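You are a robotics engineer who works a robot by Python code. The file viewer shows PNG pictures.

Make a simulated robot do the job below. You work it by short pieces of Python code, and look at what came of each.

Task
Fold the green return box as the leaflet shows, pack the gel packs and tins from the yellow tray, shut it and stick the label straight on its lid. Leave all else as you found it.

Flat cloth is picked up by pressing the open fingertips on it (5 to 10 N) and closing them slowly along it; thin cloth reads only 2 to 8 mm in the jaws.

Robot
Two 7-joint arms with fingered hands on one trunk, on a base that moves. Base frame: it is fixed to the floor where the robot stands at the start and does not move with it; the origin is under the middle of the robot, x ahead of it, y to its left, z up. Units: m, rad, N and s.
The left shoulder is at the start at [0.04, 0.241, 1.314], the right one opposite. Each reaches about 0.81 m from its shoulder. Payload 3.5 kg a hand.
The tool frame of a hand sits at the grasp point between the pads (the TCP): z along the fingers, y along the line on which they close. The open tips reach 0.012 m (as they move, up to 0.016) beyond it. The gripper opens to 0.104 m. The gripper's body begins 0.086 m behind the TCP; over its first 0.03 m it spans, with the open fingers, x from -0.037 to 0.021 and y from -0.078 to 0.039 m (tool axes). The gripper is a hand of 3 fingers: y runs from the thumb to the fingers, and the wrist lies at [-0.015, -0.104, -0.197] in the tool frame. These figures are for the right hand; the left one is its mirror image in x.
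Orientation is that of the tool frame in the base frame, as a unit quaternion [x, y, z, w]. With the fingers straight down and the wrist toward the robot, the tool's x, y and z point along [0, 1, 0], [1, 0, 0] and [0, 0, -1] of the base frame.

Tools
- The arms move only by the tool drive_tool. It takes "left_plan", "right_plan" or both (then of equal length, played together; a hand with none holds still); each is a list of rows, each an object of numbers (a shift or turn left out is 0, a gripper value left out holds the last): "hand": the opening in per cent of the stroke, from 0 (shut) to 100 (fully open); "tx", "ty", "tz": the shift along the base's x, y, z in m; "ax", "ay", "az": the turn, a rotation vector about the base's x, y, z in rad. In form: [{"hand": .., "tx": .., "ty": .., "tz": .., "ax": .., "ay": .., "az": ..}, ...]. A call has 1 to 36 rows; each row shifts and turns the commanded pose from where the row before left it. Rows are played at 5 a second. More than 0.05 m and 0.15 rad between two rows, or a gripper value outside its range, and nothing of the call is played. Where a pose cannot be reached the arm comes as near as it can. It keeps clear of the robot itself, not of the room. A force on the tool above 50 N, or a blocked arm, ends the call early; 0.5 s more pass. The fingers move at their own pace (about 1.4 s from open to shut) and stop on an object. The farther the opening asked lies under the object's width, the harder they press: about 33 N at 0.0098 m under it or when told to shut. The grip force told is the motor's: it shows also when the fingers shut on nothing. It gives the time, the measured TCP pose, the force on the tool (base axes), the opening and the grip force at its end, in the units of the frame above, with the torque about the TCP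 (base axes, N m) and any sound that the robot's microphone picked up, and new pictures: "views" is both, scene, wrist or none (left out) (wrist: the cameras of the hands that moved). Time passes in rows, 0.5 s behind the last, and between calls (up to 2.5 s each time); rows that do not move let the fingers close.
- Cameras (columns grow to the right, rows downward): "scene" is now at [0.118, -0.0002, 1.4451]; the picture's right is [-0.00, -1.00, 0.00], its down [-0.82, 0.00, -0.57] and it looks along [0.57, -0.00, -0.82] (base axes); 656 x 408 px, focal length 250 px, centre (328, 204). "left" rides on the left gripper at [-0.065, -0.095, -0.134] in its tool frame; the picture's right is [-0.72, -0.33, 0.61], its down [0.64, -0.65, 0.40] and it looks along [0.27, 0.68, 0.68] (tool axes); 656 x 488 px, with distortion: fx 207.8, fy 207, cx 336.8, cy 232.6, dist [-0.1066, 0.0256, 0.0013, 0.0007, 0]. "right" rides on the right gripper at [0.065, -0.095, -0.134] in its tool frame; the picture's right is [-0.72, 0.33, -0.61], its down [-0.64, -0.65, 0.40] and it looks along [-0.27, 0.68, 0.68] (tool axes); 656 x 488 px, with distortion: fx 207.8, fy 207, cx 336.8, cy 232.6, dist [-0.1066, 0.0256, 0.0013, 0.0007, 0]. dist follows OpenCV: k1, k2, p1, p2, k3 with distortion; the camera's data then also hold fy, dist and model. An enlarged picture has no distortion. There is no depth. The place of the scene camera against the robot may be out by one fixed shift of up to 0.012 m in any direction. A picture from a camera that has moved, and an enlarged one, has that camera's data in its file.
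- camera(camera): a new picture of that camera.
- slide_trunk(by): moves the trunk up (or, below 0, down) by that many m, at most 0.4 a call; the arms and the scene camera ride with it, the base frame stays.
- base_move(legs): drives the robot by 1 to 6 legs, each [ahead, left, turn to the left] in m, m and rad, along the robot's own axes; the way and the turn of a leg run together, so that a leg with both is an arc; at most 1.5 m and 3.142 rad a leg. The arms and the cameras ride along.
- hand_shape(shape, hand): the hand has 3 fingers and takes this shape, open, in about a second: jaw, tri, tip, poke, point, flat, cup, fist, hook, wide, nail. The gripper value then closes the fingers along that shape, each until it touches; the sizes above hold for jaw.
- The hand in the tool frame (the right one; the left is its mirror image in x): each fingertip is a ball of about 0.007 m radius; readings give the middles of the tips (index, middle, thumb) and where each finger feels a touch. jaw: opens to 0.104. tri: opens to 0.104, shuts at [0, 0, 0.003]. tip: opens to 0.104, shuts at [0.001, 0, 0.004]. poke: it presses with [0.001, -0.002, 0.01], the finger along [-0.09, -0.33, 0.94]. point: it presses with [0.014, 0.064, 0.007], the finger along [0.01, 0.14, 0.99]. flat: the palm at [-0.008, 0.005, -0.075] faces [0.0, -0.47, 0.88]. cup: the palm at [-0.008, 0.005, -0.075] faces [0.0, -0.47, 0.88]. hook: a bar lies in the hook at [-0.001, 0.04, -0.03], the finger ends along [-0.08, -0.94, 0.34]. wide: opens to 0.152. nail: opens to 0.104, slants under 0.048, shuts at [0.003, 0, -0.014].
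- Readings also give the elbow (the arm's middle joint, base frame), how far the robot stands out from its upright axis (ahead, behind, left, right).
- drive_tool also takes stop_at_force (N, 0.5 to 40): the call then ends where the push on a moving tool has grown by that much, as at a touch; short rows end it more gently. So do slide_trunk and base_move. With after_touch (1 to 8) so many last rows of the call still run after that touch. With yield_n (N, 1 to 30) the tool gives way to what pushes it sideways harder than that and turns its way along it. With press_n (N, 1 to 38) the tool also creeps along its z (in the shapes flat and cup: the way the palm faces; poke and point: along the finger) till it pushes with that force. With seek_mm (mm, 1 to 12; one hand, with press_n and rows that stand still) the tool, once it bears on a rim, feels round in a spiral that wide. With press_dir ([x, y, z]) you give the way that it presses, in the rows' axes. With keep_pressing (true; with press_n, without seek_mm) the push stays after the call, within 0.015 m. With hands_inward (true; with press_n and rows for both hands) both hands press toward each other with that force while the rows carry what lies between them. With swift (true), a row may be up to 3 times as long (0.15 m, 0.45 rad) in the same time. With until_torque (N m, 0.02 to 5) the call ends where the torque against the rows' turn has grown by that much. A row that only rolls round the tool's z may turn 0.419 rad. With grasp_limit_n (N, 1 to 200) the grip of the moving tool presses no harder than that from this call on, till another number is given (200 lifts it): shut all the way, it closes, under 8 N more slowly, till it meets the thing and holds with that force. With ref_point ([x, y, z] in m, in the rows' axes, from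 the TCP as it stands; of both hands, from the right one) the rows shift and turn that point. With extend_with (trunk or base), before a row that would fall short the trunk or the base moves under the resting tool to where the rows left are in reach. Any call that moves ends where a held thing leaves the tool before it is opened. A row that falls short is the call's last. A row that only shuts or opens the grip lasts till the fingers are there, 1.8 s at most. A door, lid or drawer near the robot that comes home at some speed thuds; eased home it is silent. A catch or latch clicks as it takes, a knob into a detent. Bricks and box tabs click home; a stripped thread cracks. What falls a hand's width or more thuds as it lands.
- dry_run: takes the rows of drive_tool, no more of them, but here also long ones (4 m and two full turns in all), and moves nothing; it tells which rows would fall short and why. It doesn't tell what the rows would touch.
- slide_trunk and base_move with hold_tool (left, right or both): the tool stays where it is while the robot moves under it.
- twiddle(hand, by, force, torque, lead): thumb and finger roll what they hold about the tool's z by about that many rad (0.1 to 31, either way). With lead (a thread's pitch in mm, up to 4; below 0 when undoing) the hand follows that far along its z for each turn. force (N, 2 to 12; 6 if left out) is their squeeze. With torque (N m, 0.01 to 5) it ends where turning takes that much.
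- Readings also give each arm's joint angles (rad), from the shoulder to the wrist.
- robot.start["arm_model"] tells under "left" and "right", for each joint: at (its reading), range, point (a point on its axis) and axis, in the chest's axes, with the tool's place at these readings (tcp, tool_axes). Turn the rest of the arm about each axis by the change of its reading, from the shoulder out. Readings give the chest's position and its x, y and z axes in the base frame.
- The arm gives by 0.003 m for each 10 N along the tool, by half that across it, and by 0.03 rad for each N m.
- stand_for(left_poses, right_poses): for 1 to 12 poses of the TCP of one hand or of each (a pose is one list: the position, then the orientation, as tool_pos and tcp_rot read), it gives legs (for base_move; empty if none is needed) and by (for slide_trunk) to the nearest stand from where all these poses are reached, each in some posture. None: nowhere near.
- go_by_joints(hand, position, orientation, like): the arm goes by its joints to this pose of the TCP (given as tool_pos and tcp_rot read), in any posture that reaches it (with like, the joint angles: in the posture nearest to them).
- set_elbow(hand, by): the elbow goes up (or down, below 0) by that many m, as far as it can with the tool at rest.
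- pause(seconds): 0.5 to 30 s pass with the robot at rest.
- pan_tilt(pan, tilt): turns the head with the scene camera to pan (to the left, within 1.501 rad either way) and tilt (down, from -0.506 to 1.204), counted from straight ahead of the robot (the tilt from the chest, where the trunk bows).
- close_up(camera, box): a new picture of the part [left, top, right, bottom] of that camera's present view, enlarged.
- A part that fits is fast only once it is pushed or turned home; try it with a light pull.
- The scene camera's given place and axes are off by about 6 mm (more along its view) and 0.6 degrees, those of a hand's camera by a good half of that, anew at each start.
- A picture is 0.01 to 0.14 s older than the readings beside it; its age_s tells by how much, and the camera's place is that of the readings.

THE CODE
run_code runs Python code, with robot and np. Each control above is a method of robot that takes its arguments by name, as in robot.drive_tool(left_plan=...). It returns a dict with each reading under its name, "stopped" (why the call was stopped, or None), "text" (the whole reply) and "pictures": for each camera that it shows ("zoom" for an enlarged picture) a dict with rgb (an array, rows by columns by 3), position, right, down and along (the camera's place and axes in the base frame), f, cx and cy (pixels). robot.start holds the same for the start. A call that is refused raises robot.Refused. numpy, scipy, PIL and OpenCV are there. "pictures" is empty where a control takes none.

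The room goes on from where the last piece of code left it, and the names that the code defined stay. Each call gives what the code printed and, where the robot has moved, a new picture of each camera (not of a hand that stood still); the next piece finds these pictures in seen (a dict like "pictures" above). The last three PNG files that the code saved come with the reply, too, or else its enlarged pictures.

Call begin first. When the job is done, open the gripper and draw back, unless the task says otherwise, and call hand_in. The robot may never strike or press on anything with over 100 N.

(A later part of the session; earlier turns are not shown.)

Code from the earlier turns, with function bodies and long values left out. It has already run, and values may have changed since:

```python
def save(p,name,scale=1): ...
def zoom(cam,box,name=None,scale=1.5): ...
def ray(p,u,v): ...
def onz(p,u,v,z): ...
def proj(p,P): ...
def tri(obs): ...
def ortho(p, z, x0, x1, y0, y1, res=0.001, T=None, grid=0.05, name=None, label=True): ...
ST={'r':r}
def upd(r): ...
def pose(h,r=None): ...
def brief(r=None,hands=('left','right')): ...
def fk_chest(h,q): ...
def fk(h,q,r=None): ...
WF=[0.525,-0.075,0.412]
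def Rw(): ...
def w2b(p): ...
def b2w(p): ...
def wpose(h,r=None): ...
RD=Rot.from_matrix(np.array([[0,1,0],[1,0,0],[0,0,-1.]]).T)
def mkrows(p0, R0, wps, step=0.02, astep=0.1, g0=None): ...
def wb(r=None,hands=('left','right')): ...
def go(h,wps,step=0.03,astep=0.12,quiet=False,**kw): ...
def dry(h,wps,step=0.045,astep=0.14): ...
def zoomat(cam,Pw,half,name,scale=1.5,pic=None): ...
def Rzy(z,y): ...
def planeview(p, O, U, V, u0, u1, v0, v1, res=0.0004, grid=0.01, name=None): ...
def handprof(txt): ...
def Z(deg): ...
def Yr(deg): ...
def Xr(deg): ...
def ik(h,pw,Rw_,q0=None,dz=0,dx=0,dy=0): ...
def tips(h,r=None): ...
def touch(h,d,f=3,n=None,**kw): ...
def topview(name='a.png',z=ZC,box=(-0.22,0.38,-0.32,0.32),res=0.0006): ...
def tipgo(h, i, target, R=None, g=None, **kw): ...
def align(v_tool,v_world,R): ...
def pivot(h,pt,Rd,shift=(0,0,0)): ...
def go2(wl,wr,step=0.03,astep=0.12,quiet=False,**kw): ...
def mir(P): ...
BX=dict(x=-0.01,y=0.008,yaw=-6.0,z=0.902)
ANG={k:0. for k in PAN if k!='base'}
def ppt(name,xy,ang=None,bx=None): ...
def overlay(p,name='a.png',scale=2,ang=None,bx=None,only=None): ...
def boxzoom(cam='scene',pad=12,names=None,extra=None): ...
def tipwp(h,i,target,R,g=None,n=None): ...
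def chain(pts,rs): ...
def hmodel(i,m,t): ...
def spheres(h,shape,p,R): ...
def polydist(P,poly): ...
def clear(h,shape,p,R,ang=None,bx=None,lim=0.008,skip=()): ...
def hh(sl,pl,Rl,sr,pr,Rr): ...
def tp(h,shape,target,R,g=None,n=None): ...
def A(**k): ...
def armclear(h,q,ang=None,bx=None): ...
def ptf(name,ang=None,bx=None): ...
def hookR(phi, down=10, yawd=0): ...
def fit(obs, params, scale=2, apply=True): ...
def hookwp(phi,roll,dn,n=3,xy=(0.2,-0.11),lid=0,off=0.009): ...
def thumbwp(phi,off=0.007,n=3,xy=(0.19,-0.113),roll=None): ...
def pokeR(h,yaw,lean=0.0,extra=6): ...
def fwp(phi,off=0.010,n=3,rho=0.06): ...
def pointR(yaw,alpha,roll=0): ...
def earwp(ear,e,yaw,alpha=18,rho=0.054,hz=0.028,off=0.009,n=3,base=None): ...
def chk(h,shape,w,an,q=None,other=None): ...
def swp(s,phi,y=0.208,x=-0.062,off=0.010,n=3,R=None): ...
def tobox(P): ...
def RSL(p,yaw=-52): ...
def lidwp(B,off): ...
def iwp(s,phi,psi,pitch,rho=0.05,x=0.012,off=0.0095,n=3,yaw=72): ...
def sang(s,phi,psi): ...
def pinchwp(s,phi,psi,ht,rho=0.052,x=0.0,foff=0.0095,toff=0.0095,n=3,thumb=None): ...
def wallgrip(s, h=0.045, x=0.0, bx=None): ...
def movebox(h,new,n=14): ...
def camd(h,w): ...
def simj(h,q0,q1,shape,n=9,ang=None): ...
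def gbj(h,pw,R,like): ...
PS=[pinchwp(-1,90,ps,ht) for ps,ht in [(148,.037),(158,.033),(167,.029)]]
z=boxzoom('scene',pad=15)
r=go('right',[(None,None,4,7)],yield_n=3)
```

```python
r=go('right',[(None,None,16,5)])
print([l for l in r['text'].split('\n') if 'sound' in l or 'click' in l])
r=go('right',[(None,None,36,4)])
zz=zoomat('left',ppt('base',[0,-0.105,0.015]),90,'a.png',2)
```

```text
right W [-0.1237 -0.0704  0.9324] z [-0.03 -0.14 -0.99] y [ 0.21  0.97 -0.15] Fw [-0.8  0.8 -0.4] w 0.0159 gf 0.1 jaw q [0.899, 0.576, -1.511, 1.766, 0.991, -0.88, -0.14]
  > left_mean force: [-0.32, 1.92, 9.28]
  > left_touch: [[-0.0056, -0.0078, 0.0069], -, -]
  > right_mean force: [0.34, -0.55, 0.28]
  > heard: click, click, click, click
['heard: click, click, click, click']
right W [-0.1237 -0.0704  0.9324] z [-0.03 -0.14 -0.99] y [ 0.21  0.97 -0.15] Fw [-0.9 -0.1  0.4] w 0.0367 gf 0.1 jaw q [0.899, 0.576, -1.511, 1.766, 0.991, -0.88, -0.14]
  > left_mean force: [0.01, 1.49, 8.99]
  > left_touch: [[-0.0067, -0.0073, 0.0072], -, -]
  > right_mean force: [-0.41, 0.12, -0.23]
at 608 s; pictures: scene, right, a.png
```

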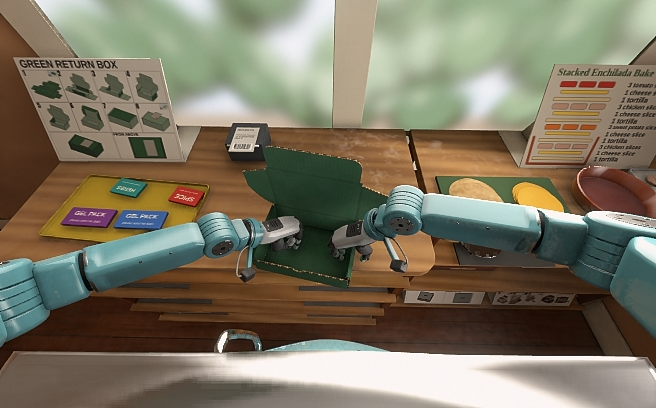

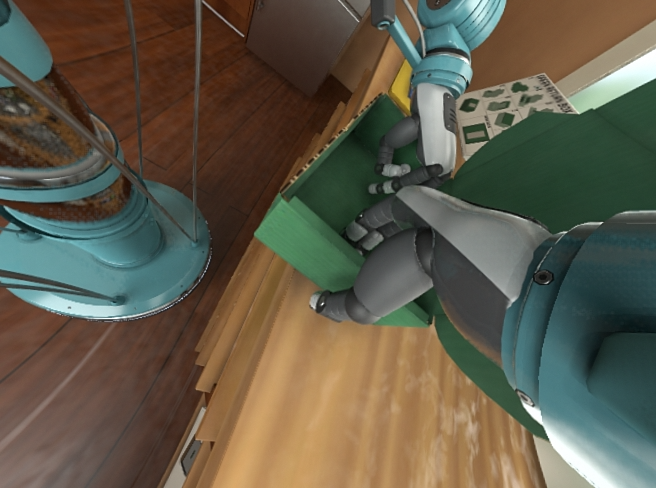

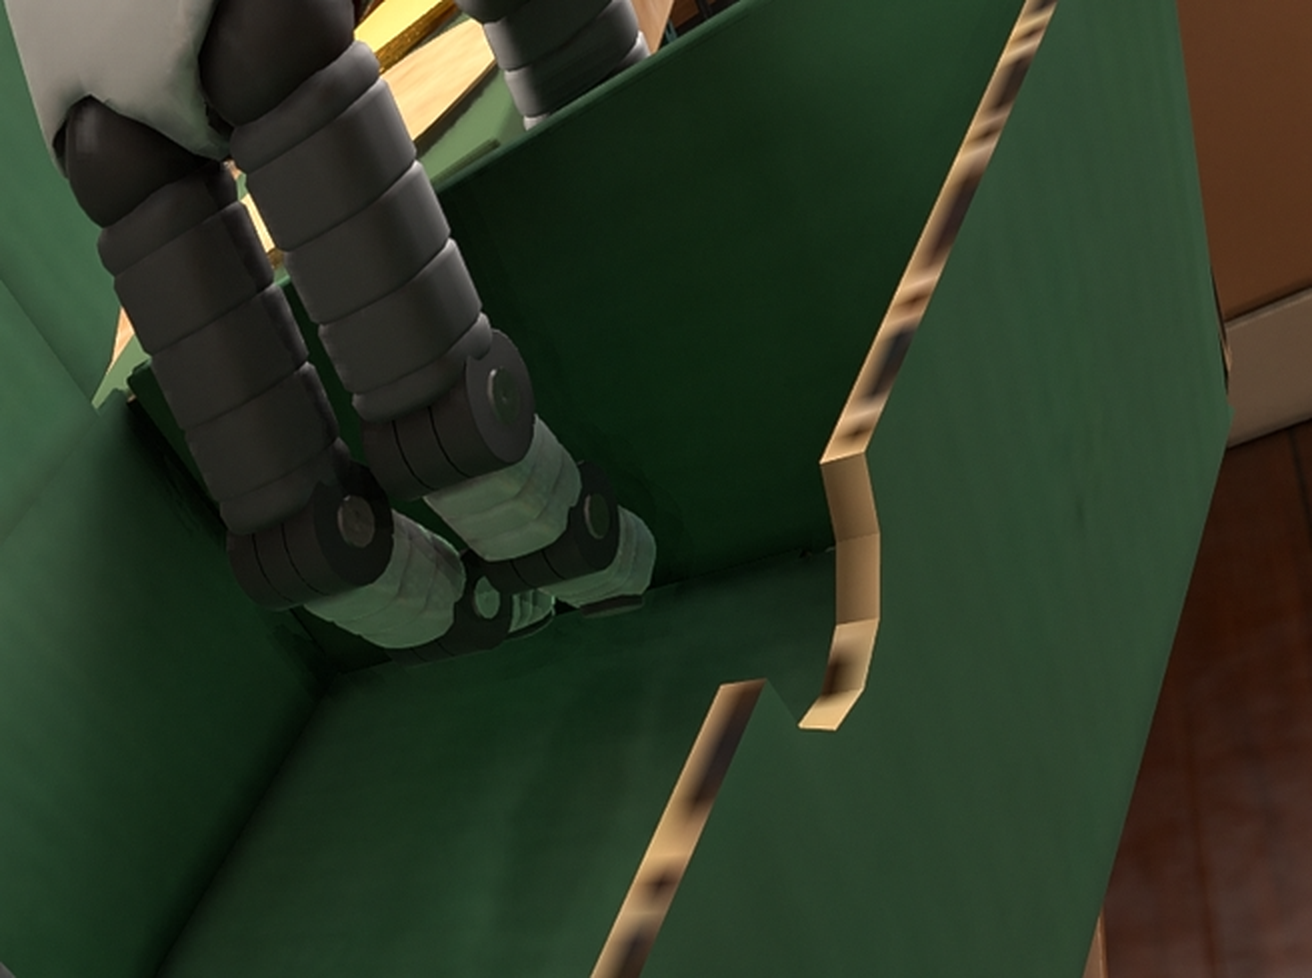

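```python
p,R=wpose('left');go('left',[(p+[0,0,0.03],R,None,3),(p+[0,0.02,0.12],R,None)],quiet=True)
p,R=wpose('right');go('right',[(p+[0,0.002,0.03],R,None,3),(p+[0,0.002,0.11],wallgrip(-1)[1],None)],quiet=True)
upd(robot.hand_shape(shape='jaw',hand='left'))
pg,Rg=wallgrip(1);go('left',[(pg+[0,0,0.09],Rg,36)])
z=boxzoom('scene',pad=15);overlay(z,'b.png')
```

```text
left W [-0.0758  0.1458  1.0391] z [-0. -0. -1.] y [-0.21 -0.98  0.  ] Fw [ 0.5  0.1 -0.2] w 0.0374 gf 0.0 jaw q [1.063, 0.82, -1.316, 1.67, 1.778, -1.126, -1.127]
at 614 s; pictures: scene, right, left, b.png
```

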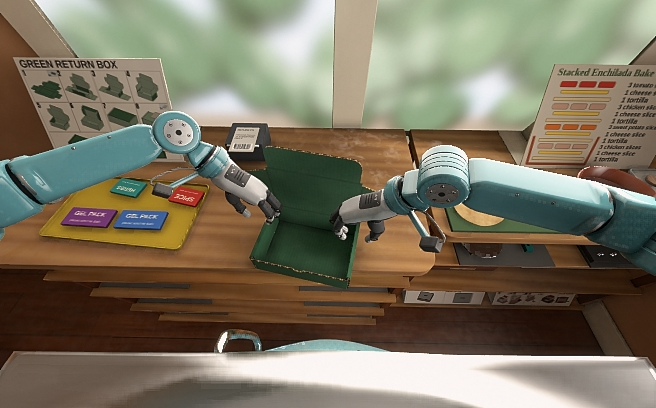

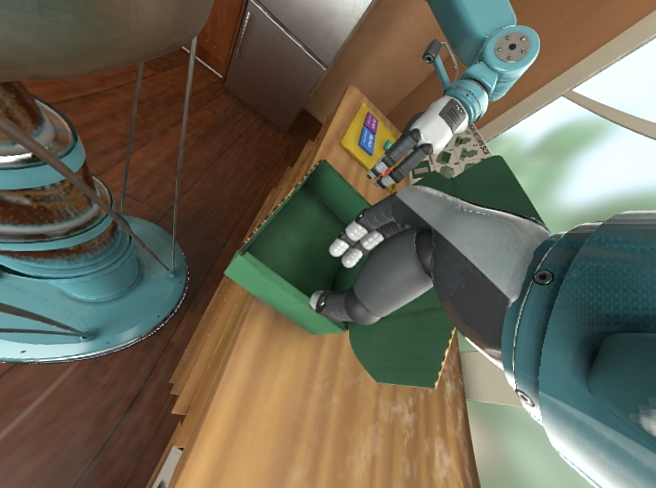

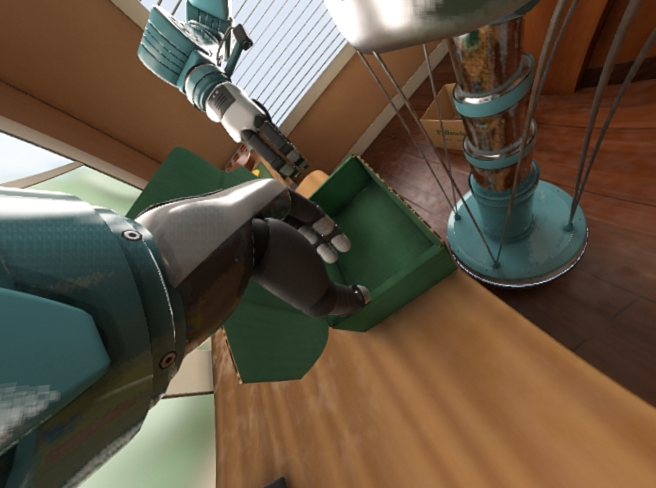

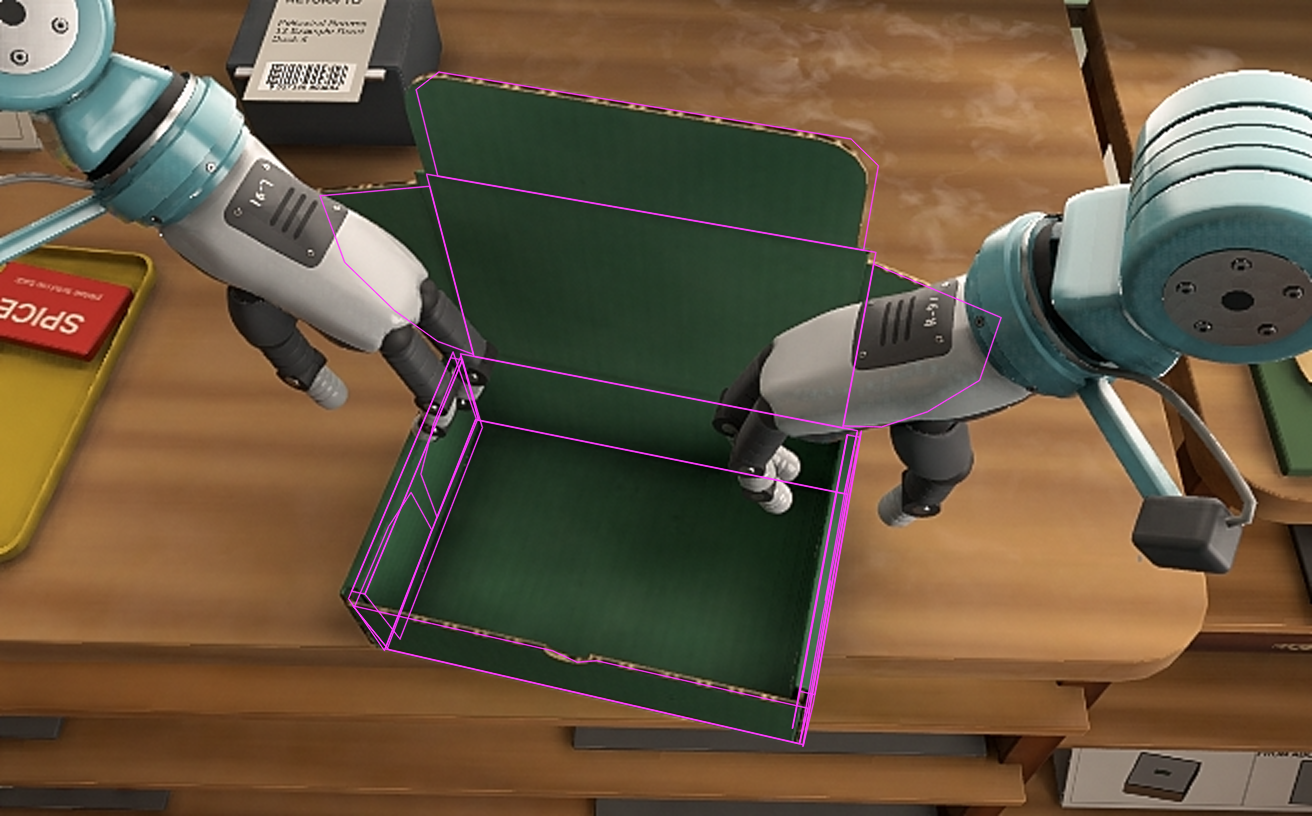

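```python
BX['y']+=0.003;BX['x']+=0.001
gl=wallgrip(1);gr=wallgrip(-1)
go2([(gl[0]+[0,0,0.05],gl[1],None),(gl[0],gl[1],None)],[(gr[0]+[0,0,0.05],gr[1],None),(gr[0],gr[1],None)],step=0.015,quiet=True)
go('left',[(None,None,5,8)],yield_n=3,quiet=True)
go('right',[(None,None,5,8)],yield_n=3,quiet=True)
wb()
def movebox2(new,n=20):
    pl,Rl=wpose('left');pr,Rr=wpose('right');c0=np.array([BX['x'],BX['y'],0]);c1=np.array([new[0],new[1],0]);wl=[];wr=[]
    for t in np.linspace(0,1,5)[1:]:
        Rd=Z((new[2]-BX['yaw'])*t)
        wl.append((c0+(c1-c0)*t+Rd.apply(pl-c0),Rd*Rl,None,n//4));wr.append((c0+(c1-c0)*t+Rd.apply(pr-c0),Rd*Rr,None,n//4))
    r=go2(wl+[(None,None,None,2)],wr+[(None,None,None,2)],step=0.008,astep=0.02);BX.update(x=new[0],y=new[1],yaw=new[2]);return r
movebox2((-0.03,0.10,0))
```

```text
left W [-0.0766  0.1436  0.9454] z [-0. -0. -1.] y [-0.22 -0.98  0.  ] Fw [ 0.5  1.3 -0.9] w 0.0092 gf 12.9 jaw q [0.925, 0.712, -1.363, 1.438, 1.758, -1.018, -1.335]
right W [-0.1212 -0.0738  0.945 ] z [-0.  0. -1.] y [0.21 0.98 0.  ] Fw [ 0.2 -0.2  0.1] w 0.0078 gf 8.5 jaw q [0.85, 0.675, -1.466, 1.813, 1.066, -0.723, -0.25]
  > left_mean force: [-0.2, 0.96, -0.23]
  > left_touch: [[-0.0061, 0.0036, 0.0031], [0.011, 0.0045, 0.0031], [0.0002, -0.0054, 0.0018]]
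  > right_mean force: [-0.05, -0.55, -0.11]
  > right_touch: [[0.006, 0.0038, 0.003], [-0.0103, 0.0043, 0.0047], [-0.0001, -0.0067, 0.0021]]
left W [-0.029   0.2121  0.9452] z [ 0. -0. -1.] y [-0. -1.  0.] Fw [-0.2  2.7  0.3] w 0.0092 gf 13.6 jaw q [0.911, 0.757, -1.269, 1.255, 1.833, -1.021, -1.389]
right W [-0.0297 -0.0108  0.9449] z [-0.  0. -1.] y [0.01 1.   0.  ] Fw [ 0.4 -1.6 -0.4] w 0.0072 gf 7.7 jaw q [0.984, 0.298, -1.405, 1.206, 1.525, -0.859, -0.873]
  > left_mean force: [-0.26, 1.72, -0.27]
  > left_touch: [[-0.0059, 0.0043, 0.0029], [0.0114, 0.0044, 0.0026], [-0.0001, -0.0056, 0.0022]]
  > right_mean force: [1.62, -1.44, -0.19]
  > right_touch: [[0.0043, 0.0025, 0.003], [-0.0117, 0.0041, 0.0034], [0.0003, -0.0055, 0.0027]]
at 627 s; pictures: scene, right, left
```

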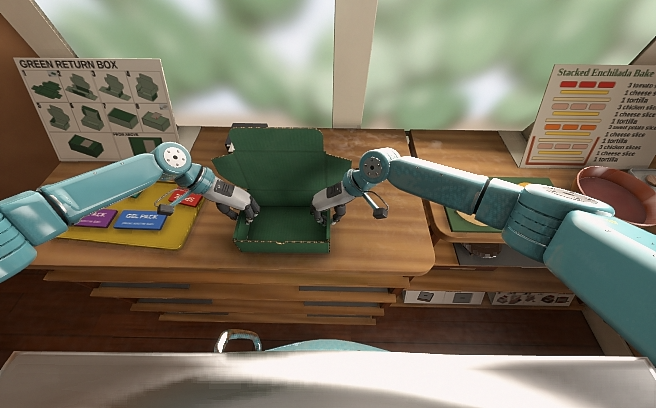

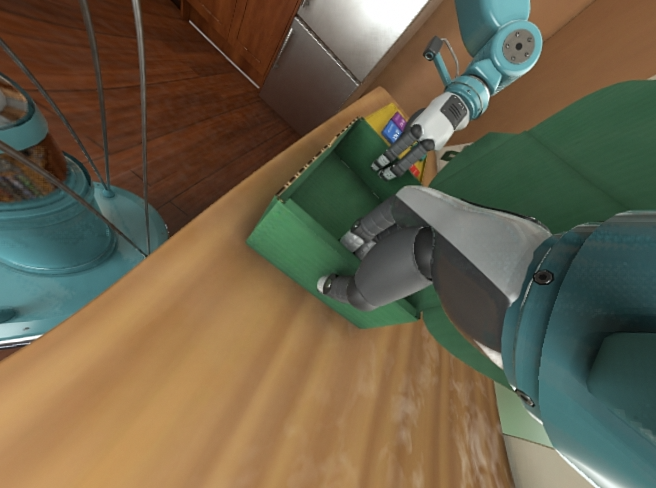

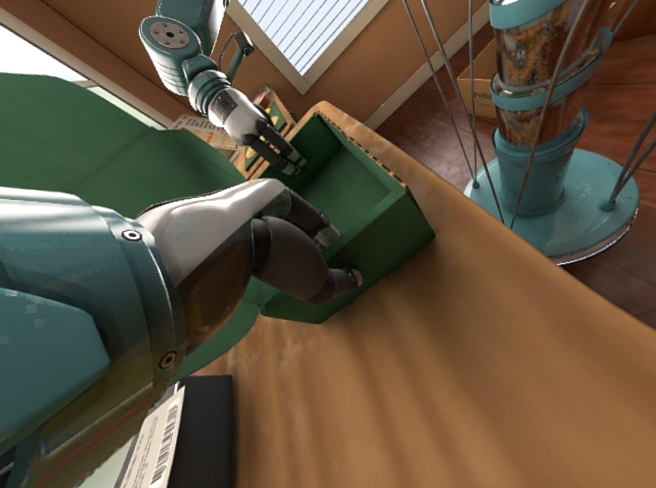

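```python
go2([(None,None,36,4)],[(None,None,36,4)],quiet=True)
pl,Rl=wpose('left');pr,Rr=wpose('right')
go2([(pl+[0,0,0.06],Rl,None),(pl+[-0.02,0.01,0.10],Rl,None),(np.array([-0.08,0.26,1.08]),Z(-50)*RD,None)],[(pr+[0,0,0.06],Rr,None),(pr+[-0.02,-0.03,0.10],Rr,None),(np.array([-0.09,-0.27,1.06]),Z(60)*RD,None)],step=0.025)
r=upd(robot.base_move(legs=[[0,0.12,0]]));wb(r);print([l for l in r['text'].split('\n') if l.startswith(('robot x','chest p'))])
z=boxzoom('scene',pad=15);overlay(z,'b.png')
```

```text
left W [-0.0793  0.2583  1.0801] z [ 0.  0. -1.] y [ 0.64 -0.77  0.  ] Fw [ 0.1  0.2 -0.6] w 0.0396 gf 0.1 jaw q [0.972, 1.309, -1.244, 2.053, 1.421, -0.757, -0.201]
right W [-0.0918 -0.2725  1.0609] z [-0.  0. -1.] y [0.5  0.87 0.  ] Fw [-0.8 -0.   0.6] w 0.0373 gf 0.0 jaw q [0.956, 1.285, -1.288, 2.026, 1.529, -0.74, -0.433]
left W [-0.0812  0.3798  1.0795] z [ 0.  0. -1.] y [ 0.64 -0.77  0.  ] Fw [ 0.   0.3 -1.1] w 0.0396 gf 0.0 jaw q [0.972, 1.309, -1.243, 2.051, 1.426, -0.757, -0.206]
right W [-0.0913 -0.1506  1.0589] z [-0.  0. -1.] y [0.49 0.87 0.  ] Fw [-0.6 -0.4  0.9] w 0.0374 gf 0.1 jaw q [0.956, 1.283, -1.288, 2.026, 1.529, -0.742, -0.435]
['robot x, y, heading: [0.0432, -0.1594, 0.414]', 'chest position: [0.0546, -0.1583, 1.3874]']
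at 634 s; pictures: scene, right, left, b.png
```

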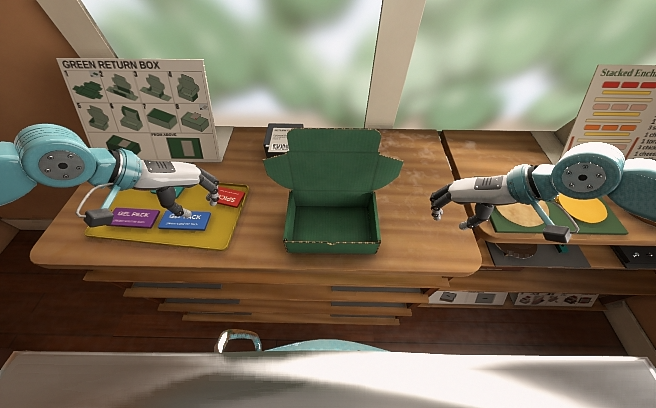

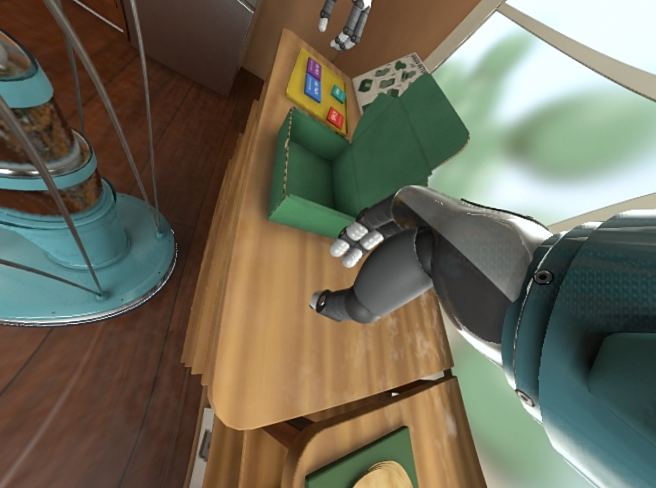

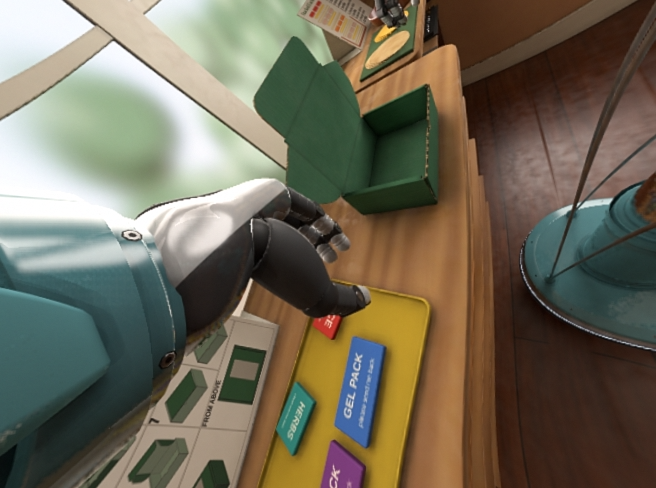

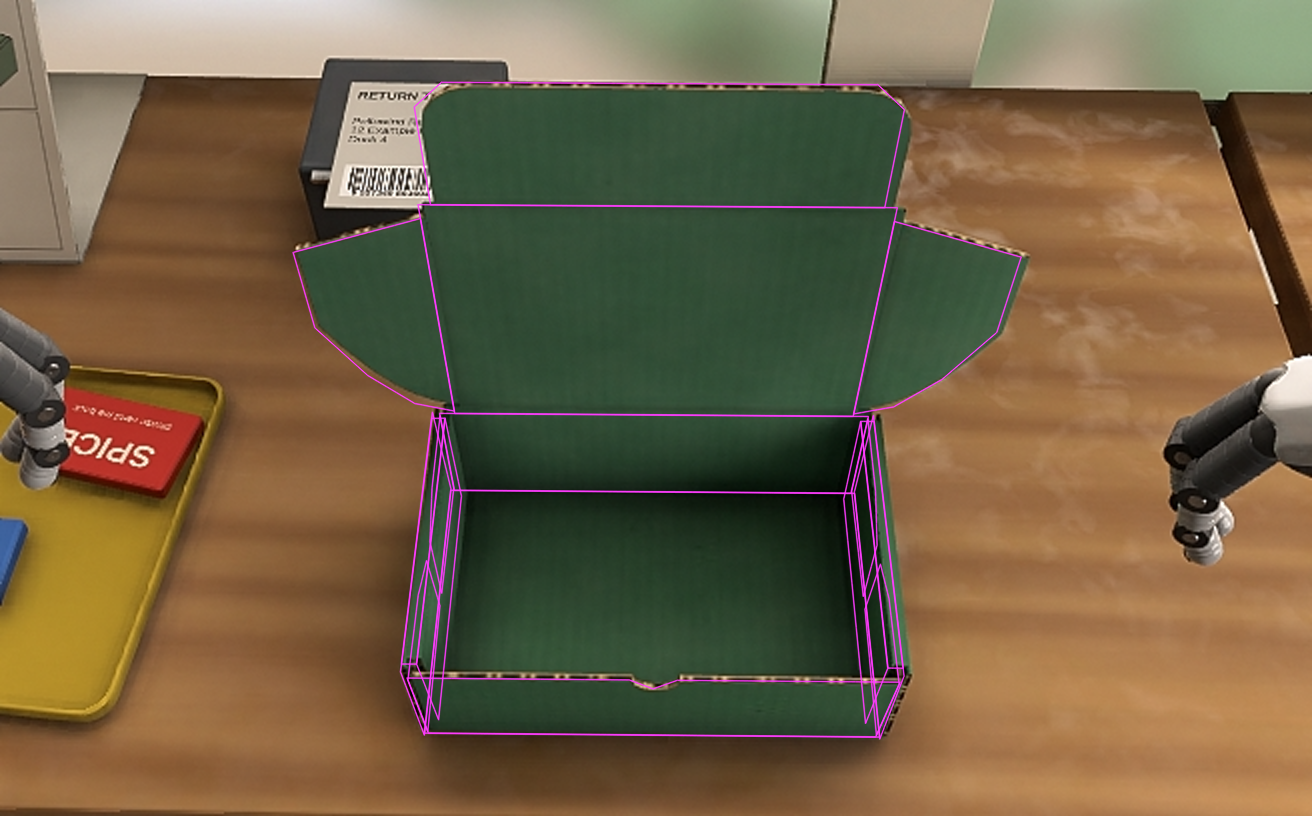

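```python
TOR=b2w(ST['r']['chest position']);print(TOR)
def camd(h,w):
    s=1 if h=='right' else -1
    c=w[0]+w[1].apply([0.068*s,-0.103,-0.142]);return round(float(np.hypot(c[0]-TOR[0],c[1]-TOR[1])),3),round(float(c[2]),2)
zl1=zoomat('left',[0.04,0.55,0.91],135,'a.png',2)
go('left',[(np.array([-0.13,0.33,1.12]),Z(-75)*RD,None)])
zs=zoomat('scene',[0.04,0.57,0.91],100,'b.png',2)
zl2=zoomat('left',[0.04,0.55,0.91],135,'c.png',2)
```

```text
[-0.4632  0.1038  1.3874]
left W [-0.1289  0.3322  1.12  ] z [ 0.  0. -1.] y [ 0.26 -0.97 -0.  ] Fw [ 0.1  0.4 -0.4] w 0.0396 gf 0.1 jaw q [1.04, 1.272, -1.189, 2.168, 1.672, -0.96, -0.559]
at 636 s; pictures: scene, left, a.png, b.png, c.png
```

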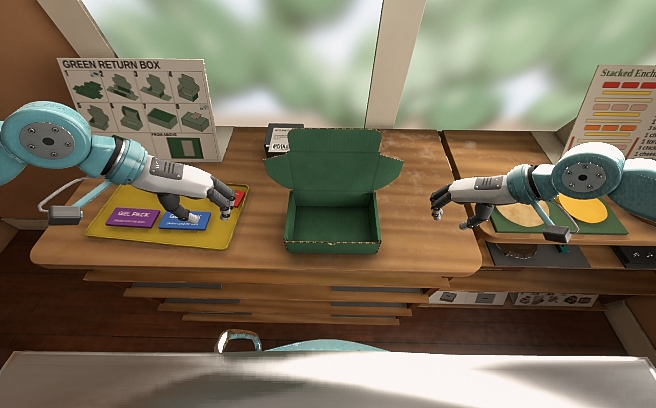

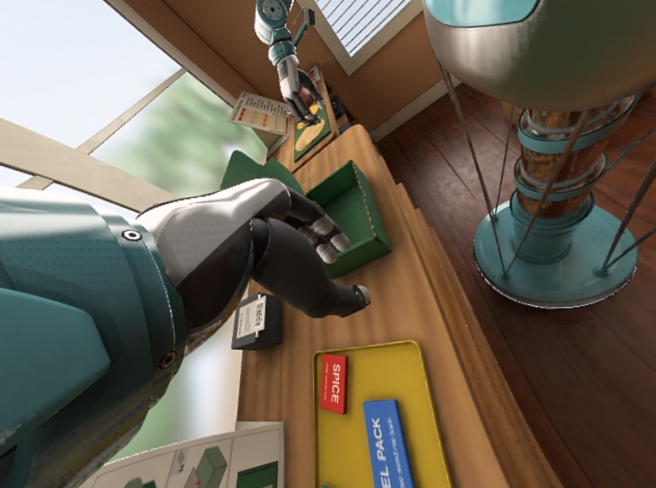

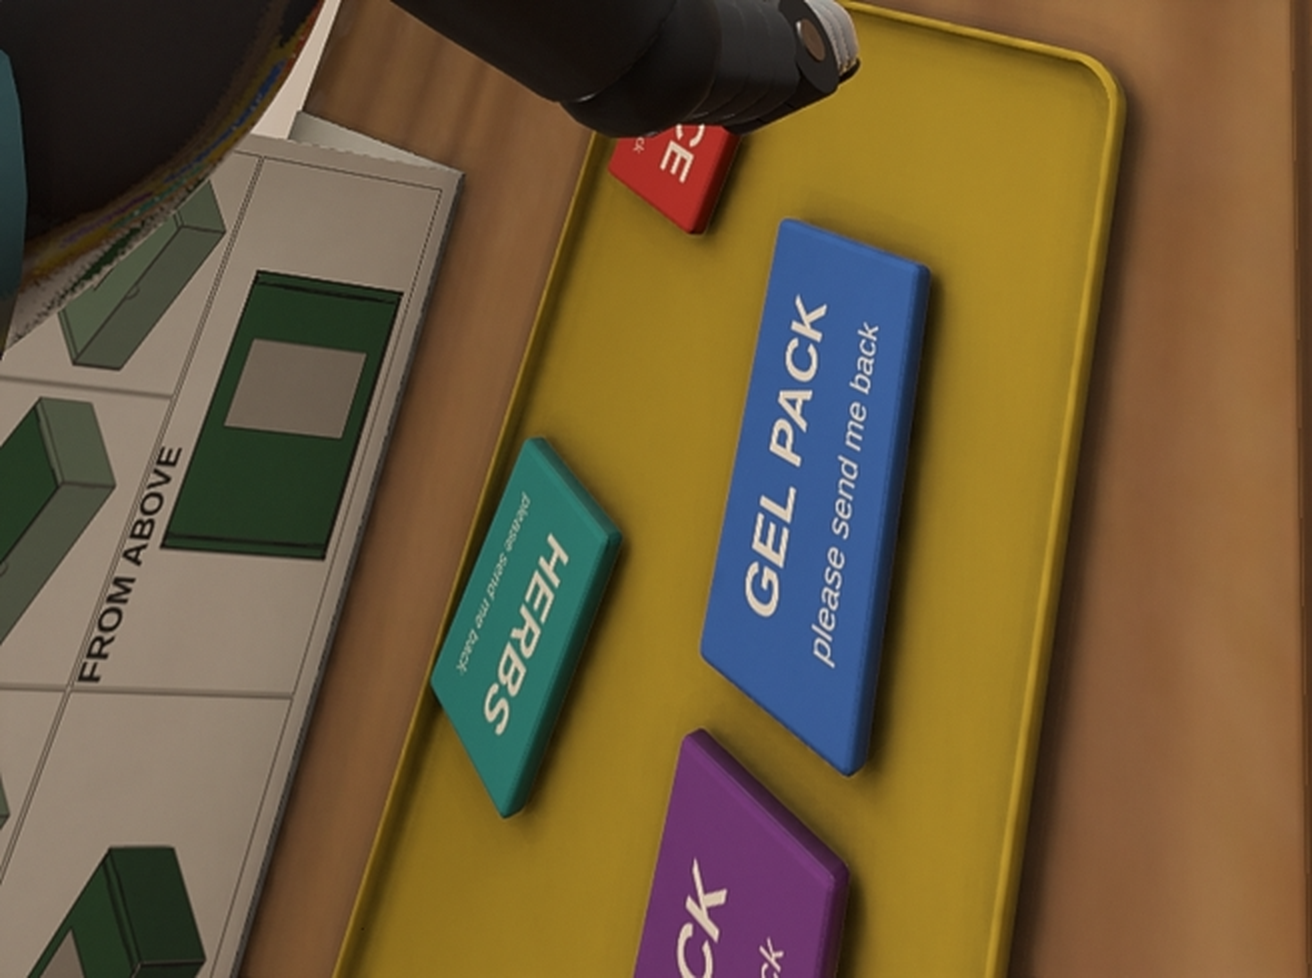

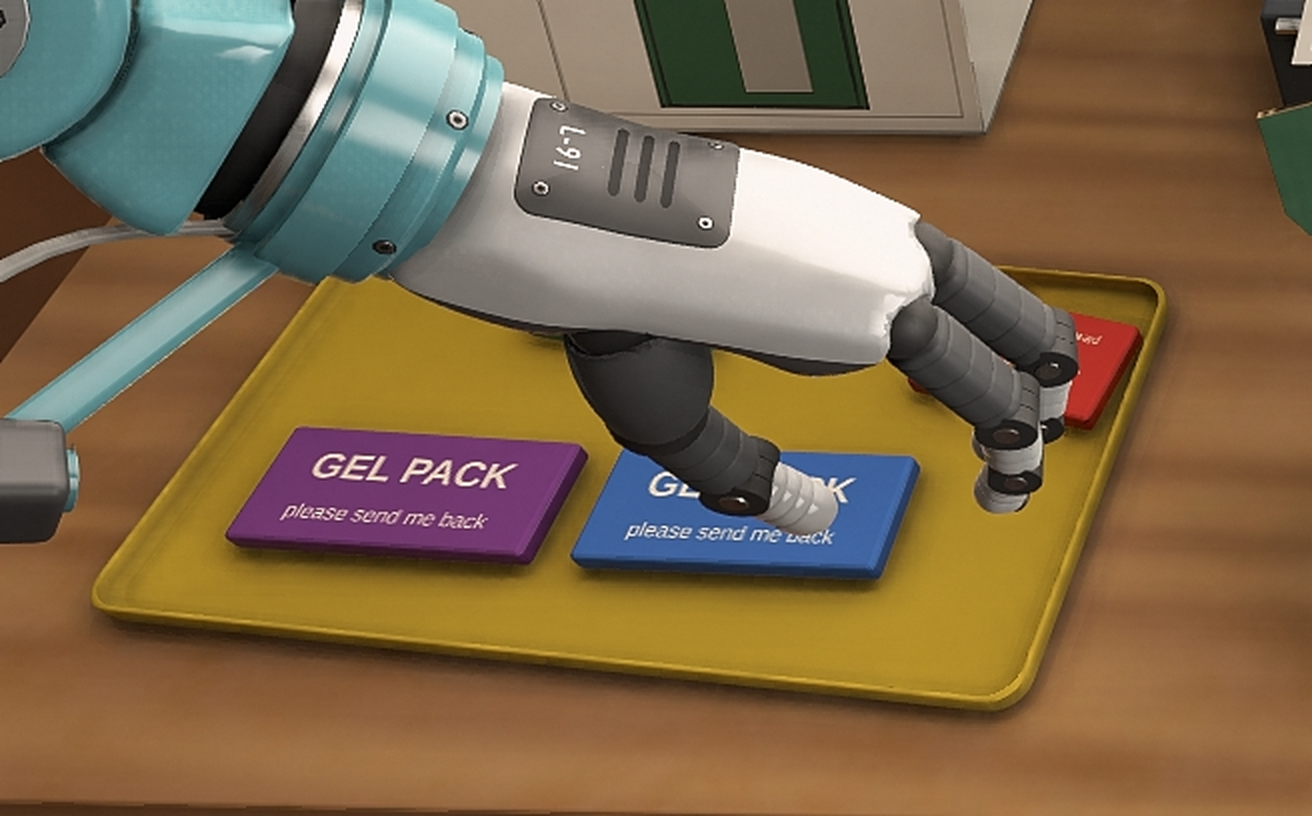

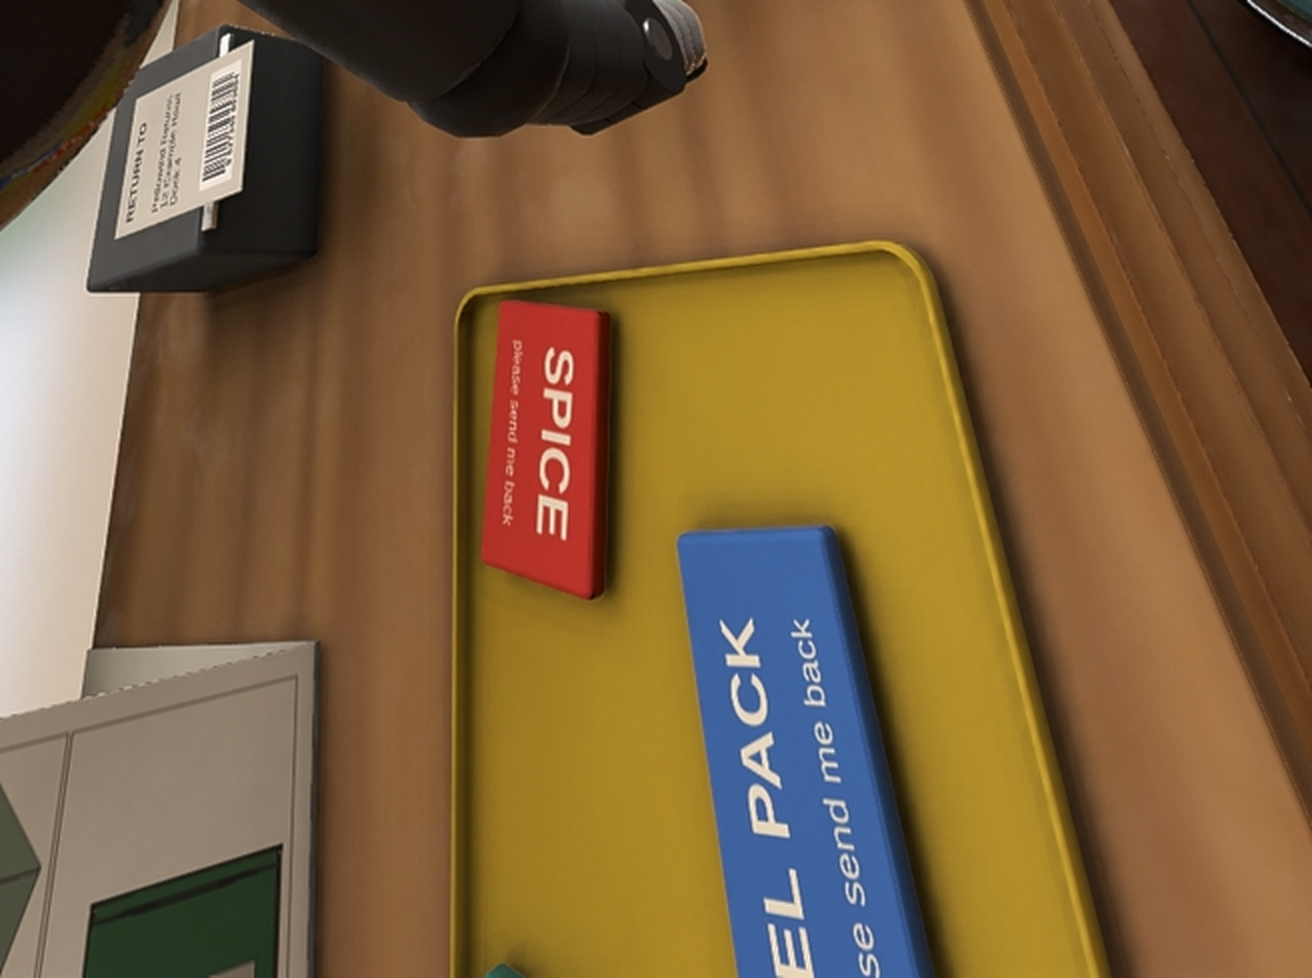

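```python
def T2(*obs):
    X,res=tri([(p,u/2,v/2) for p,u,v in obs]);print(b2w(X).round(4),res);return b2w(X)
T2((zl1,917,268),(zs,877,566),(zl2,824,533))
T2((zl1,785,222),(zs,913,457),(zl2,680,541))
T2((zl1,845,765),(zs,573,554))
T2((zl1,688,735),(zs,582,444))
T2((zl1,835,878),(zs,523,555))
T2((zl1,690,228),(zl2,590,595))
T2((zl1,610,170),(zl2,484,562))
T2((zl2,598,314),(zs,1087,419))
T2((zl2,500,303),(zs,1137,327))
a=ortho(zl1,0.915,-0.12,0.2,0.35,0.8,res=0.0004,T=WF,grid=0.02,name='a.png')
b=ortho(zs,0.915,-0.12,0.2,0.35,0.8,res=0.0004,T=WF,grid=0.02,name='b.png')
c=ortho(zl2,0.915,-0.12,0.2,0.35,0.8,res=0.0004,T=WF,grid=0.02,name='c.png')
```

```text
[-0.0451  0.446   0.9141] [0.0006, 0.004, 0.0042]
[0.0096 0.4456 0.9132] [0.0013, 0.004, 0.0033]
[-0.0503  0.5586  0.9367] [0.0016, 0.0016]
[0.0143 0.5905 0.9163] [0.0029, 0.0029]
[-0.0496  0.5811  0.9338] [0.0019, 0.0019]
[-0.0734  0.4339  1.0684] [0.0007, 0.0007]
[0.0258 0.4376 0.9912] [0.0006, 0.0006]
[0.0328 0.3748 0.9112] [0.003, 0.003]
[0.0852 0.3627 0.9108] [0.0026, 0.0026]
at 636 s; pictures: a.png, b.png, c.png
```

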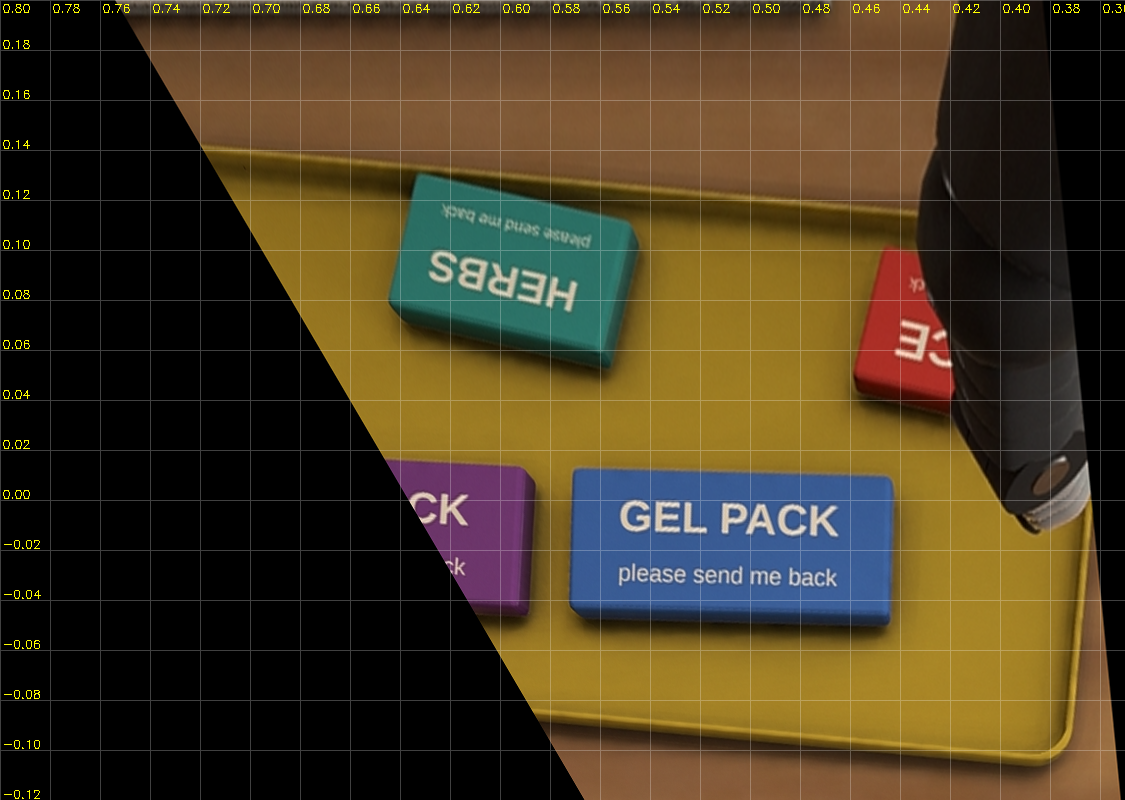

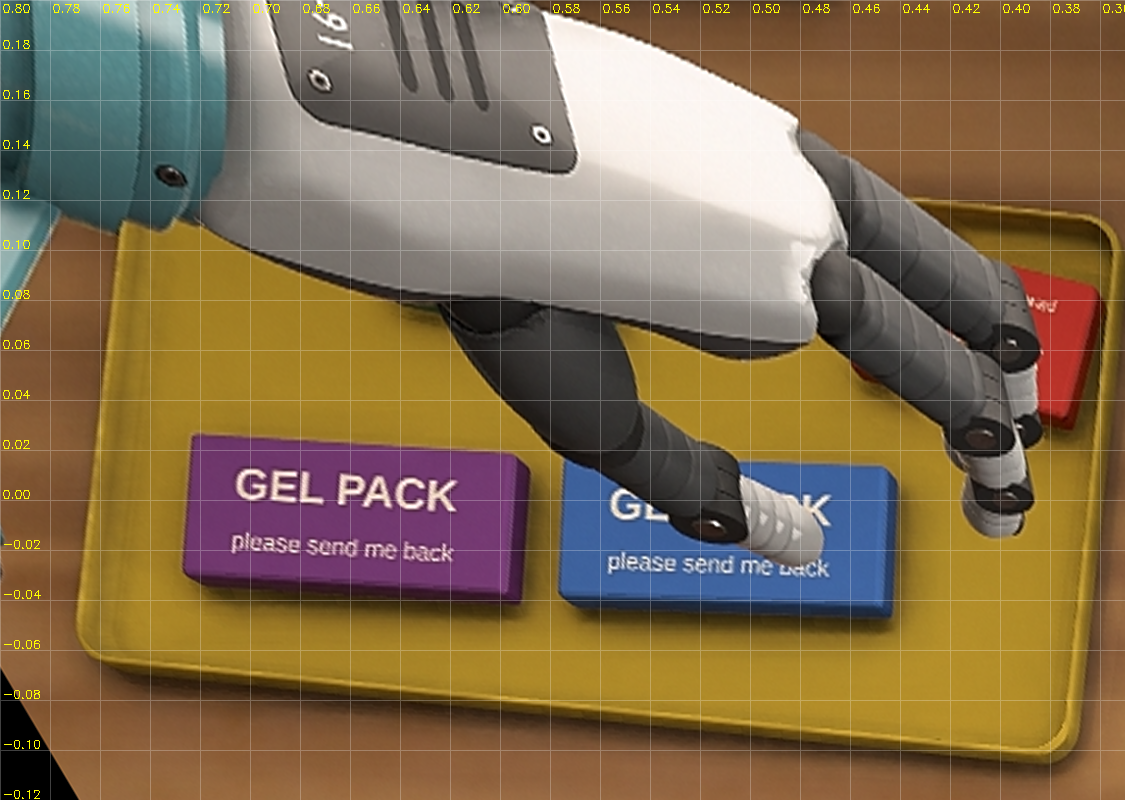

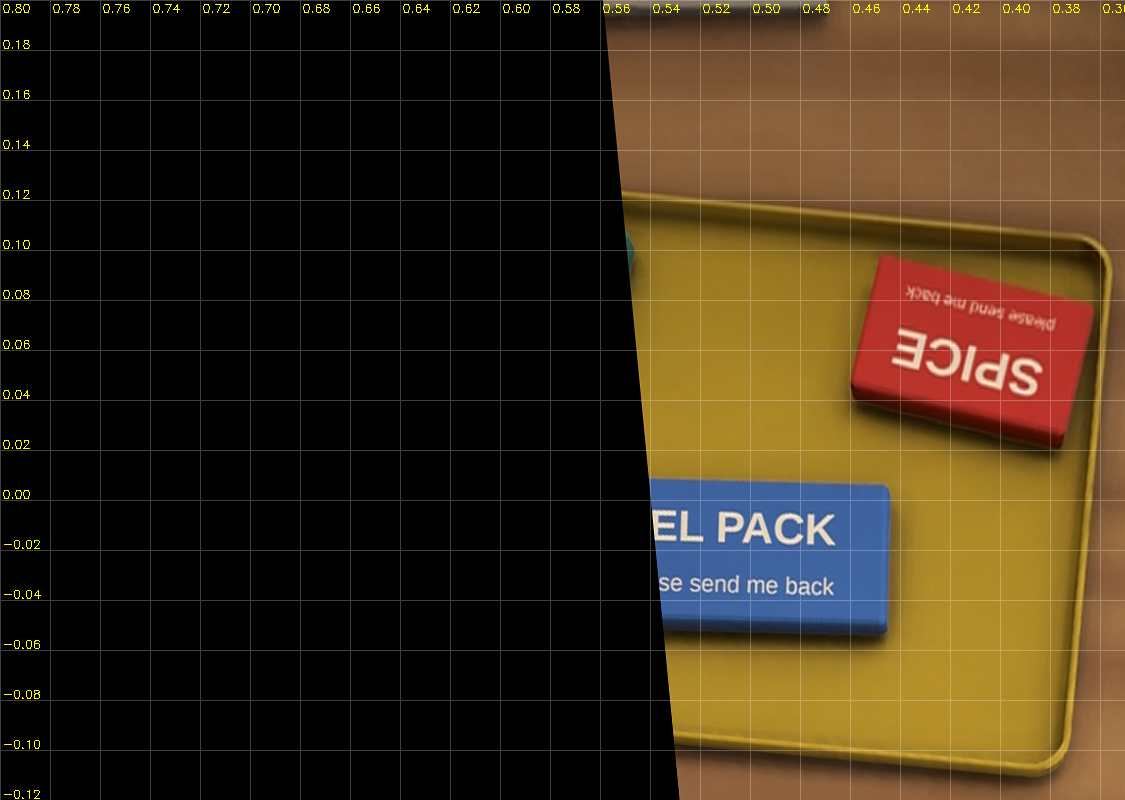

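```python
for g in (55,70):
    chk('left',('jaw',g),(ppt('base',[0.005,0,0.011]),RD),ANG)
    print('   ',clear('left',('jaw',g),ppt('base',[0.005,0,0.011]),RD,lim=0.025))
Rb=Z(-1.5)*RD
go('left',[(np.array([-0.05,0.47,1.06]),Z(-20)*RD,82),(np.array([-0.016,0.508,0.97]),Rb,82),(np.array([-0.016,0.508,0.94]),Rb,82,3),(None,None,None,2)])
zz=zoomat('left',[-0.016,0.508,0.915],110,'a.png',2)
ortho(zz,0.915,-0.1,0.07,0.41,0.61,res=0.00025,T=WF,grid=0.02,name='b.png')
print(tips('left').round(4))
```

```text
[-0.025  0.1    0.913] [ 0.66  0.13 -1.26  1.41  0.03 -1.28  1.25] ikerr 0.0 0.0 | base/i3:0 base/m3:0 base/t3:1 B/m1:6 B/m2:6 table/m3:2  | 
    base/i2:16 base/i3:0 base/m2:13 base/m3:0 base/t2:22 base/t3:1 B/i1:15 B/i2:16 B/i3:17 B/m1:6 B/m2:6 B/m3:13 lid/i1:21 lid/i2:24 lid/m1:14 lid/m2:17 table/m3:2
[-0.025  0.1    0.913] [ 0.66  0.13 -1.26  1.41  0.03 -1.28  1.25] ikerr 0.0 0.0 | base/i3:0 base/m3:0 base/t3:1 B/m1:3 B/m2:3 B/m3:7 table/m3:2  | 
    base/i2:17 base/i3:0 base/m2:15 base/m3:0 base/t2:22 base/t3:1 B/i1:14 B/i2:11 B/i3:12 B/m1:3 B/m2:3 B/m3:7 lid/i1:20 lid/i2:22 lid/m1:11 lid/m2:14 table/m3:2
left W [-0.0185  0.5065  0.9393] z [-0.   -0.01 -1.  ] y [ 1.   -0.02 -0.  ] Fw [-0.5 -0.2  0. ] w 0.0819 gf 0.1 jaw q [0.702, 1.143, -1.248, 1.585, 0.674, -0.541, 0.819]
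  > left_mean force: [0.27, 0.32, 0.31]
  > right_mean force: [0.34, 0.05, -0.24]
[[ 0.0298  0.4993  0.9357]
 [ 0.0306  0.5165  0.9348]
 [-0.0698  0.5073  0.9366]]
at 640 s; pictures: scene, left, a.png, b.png
```

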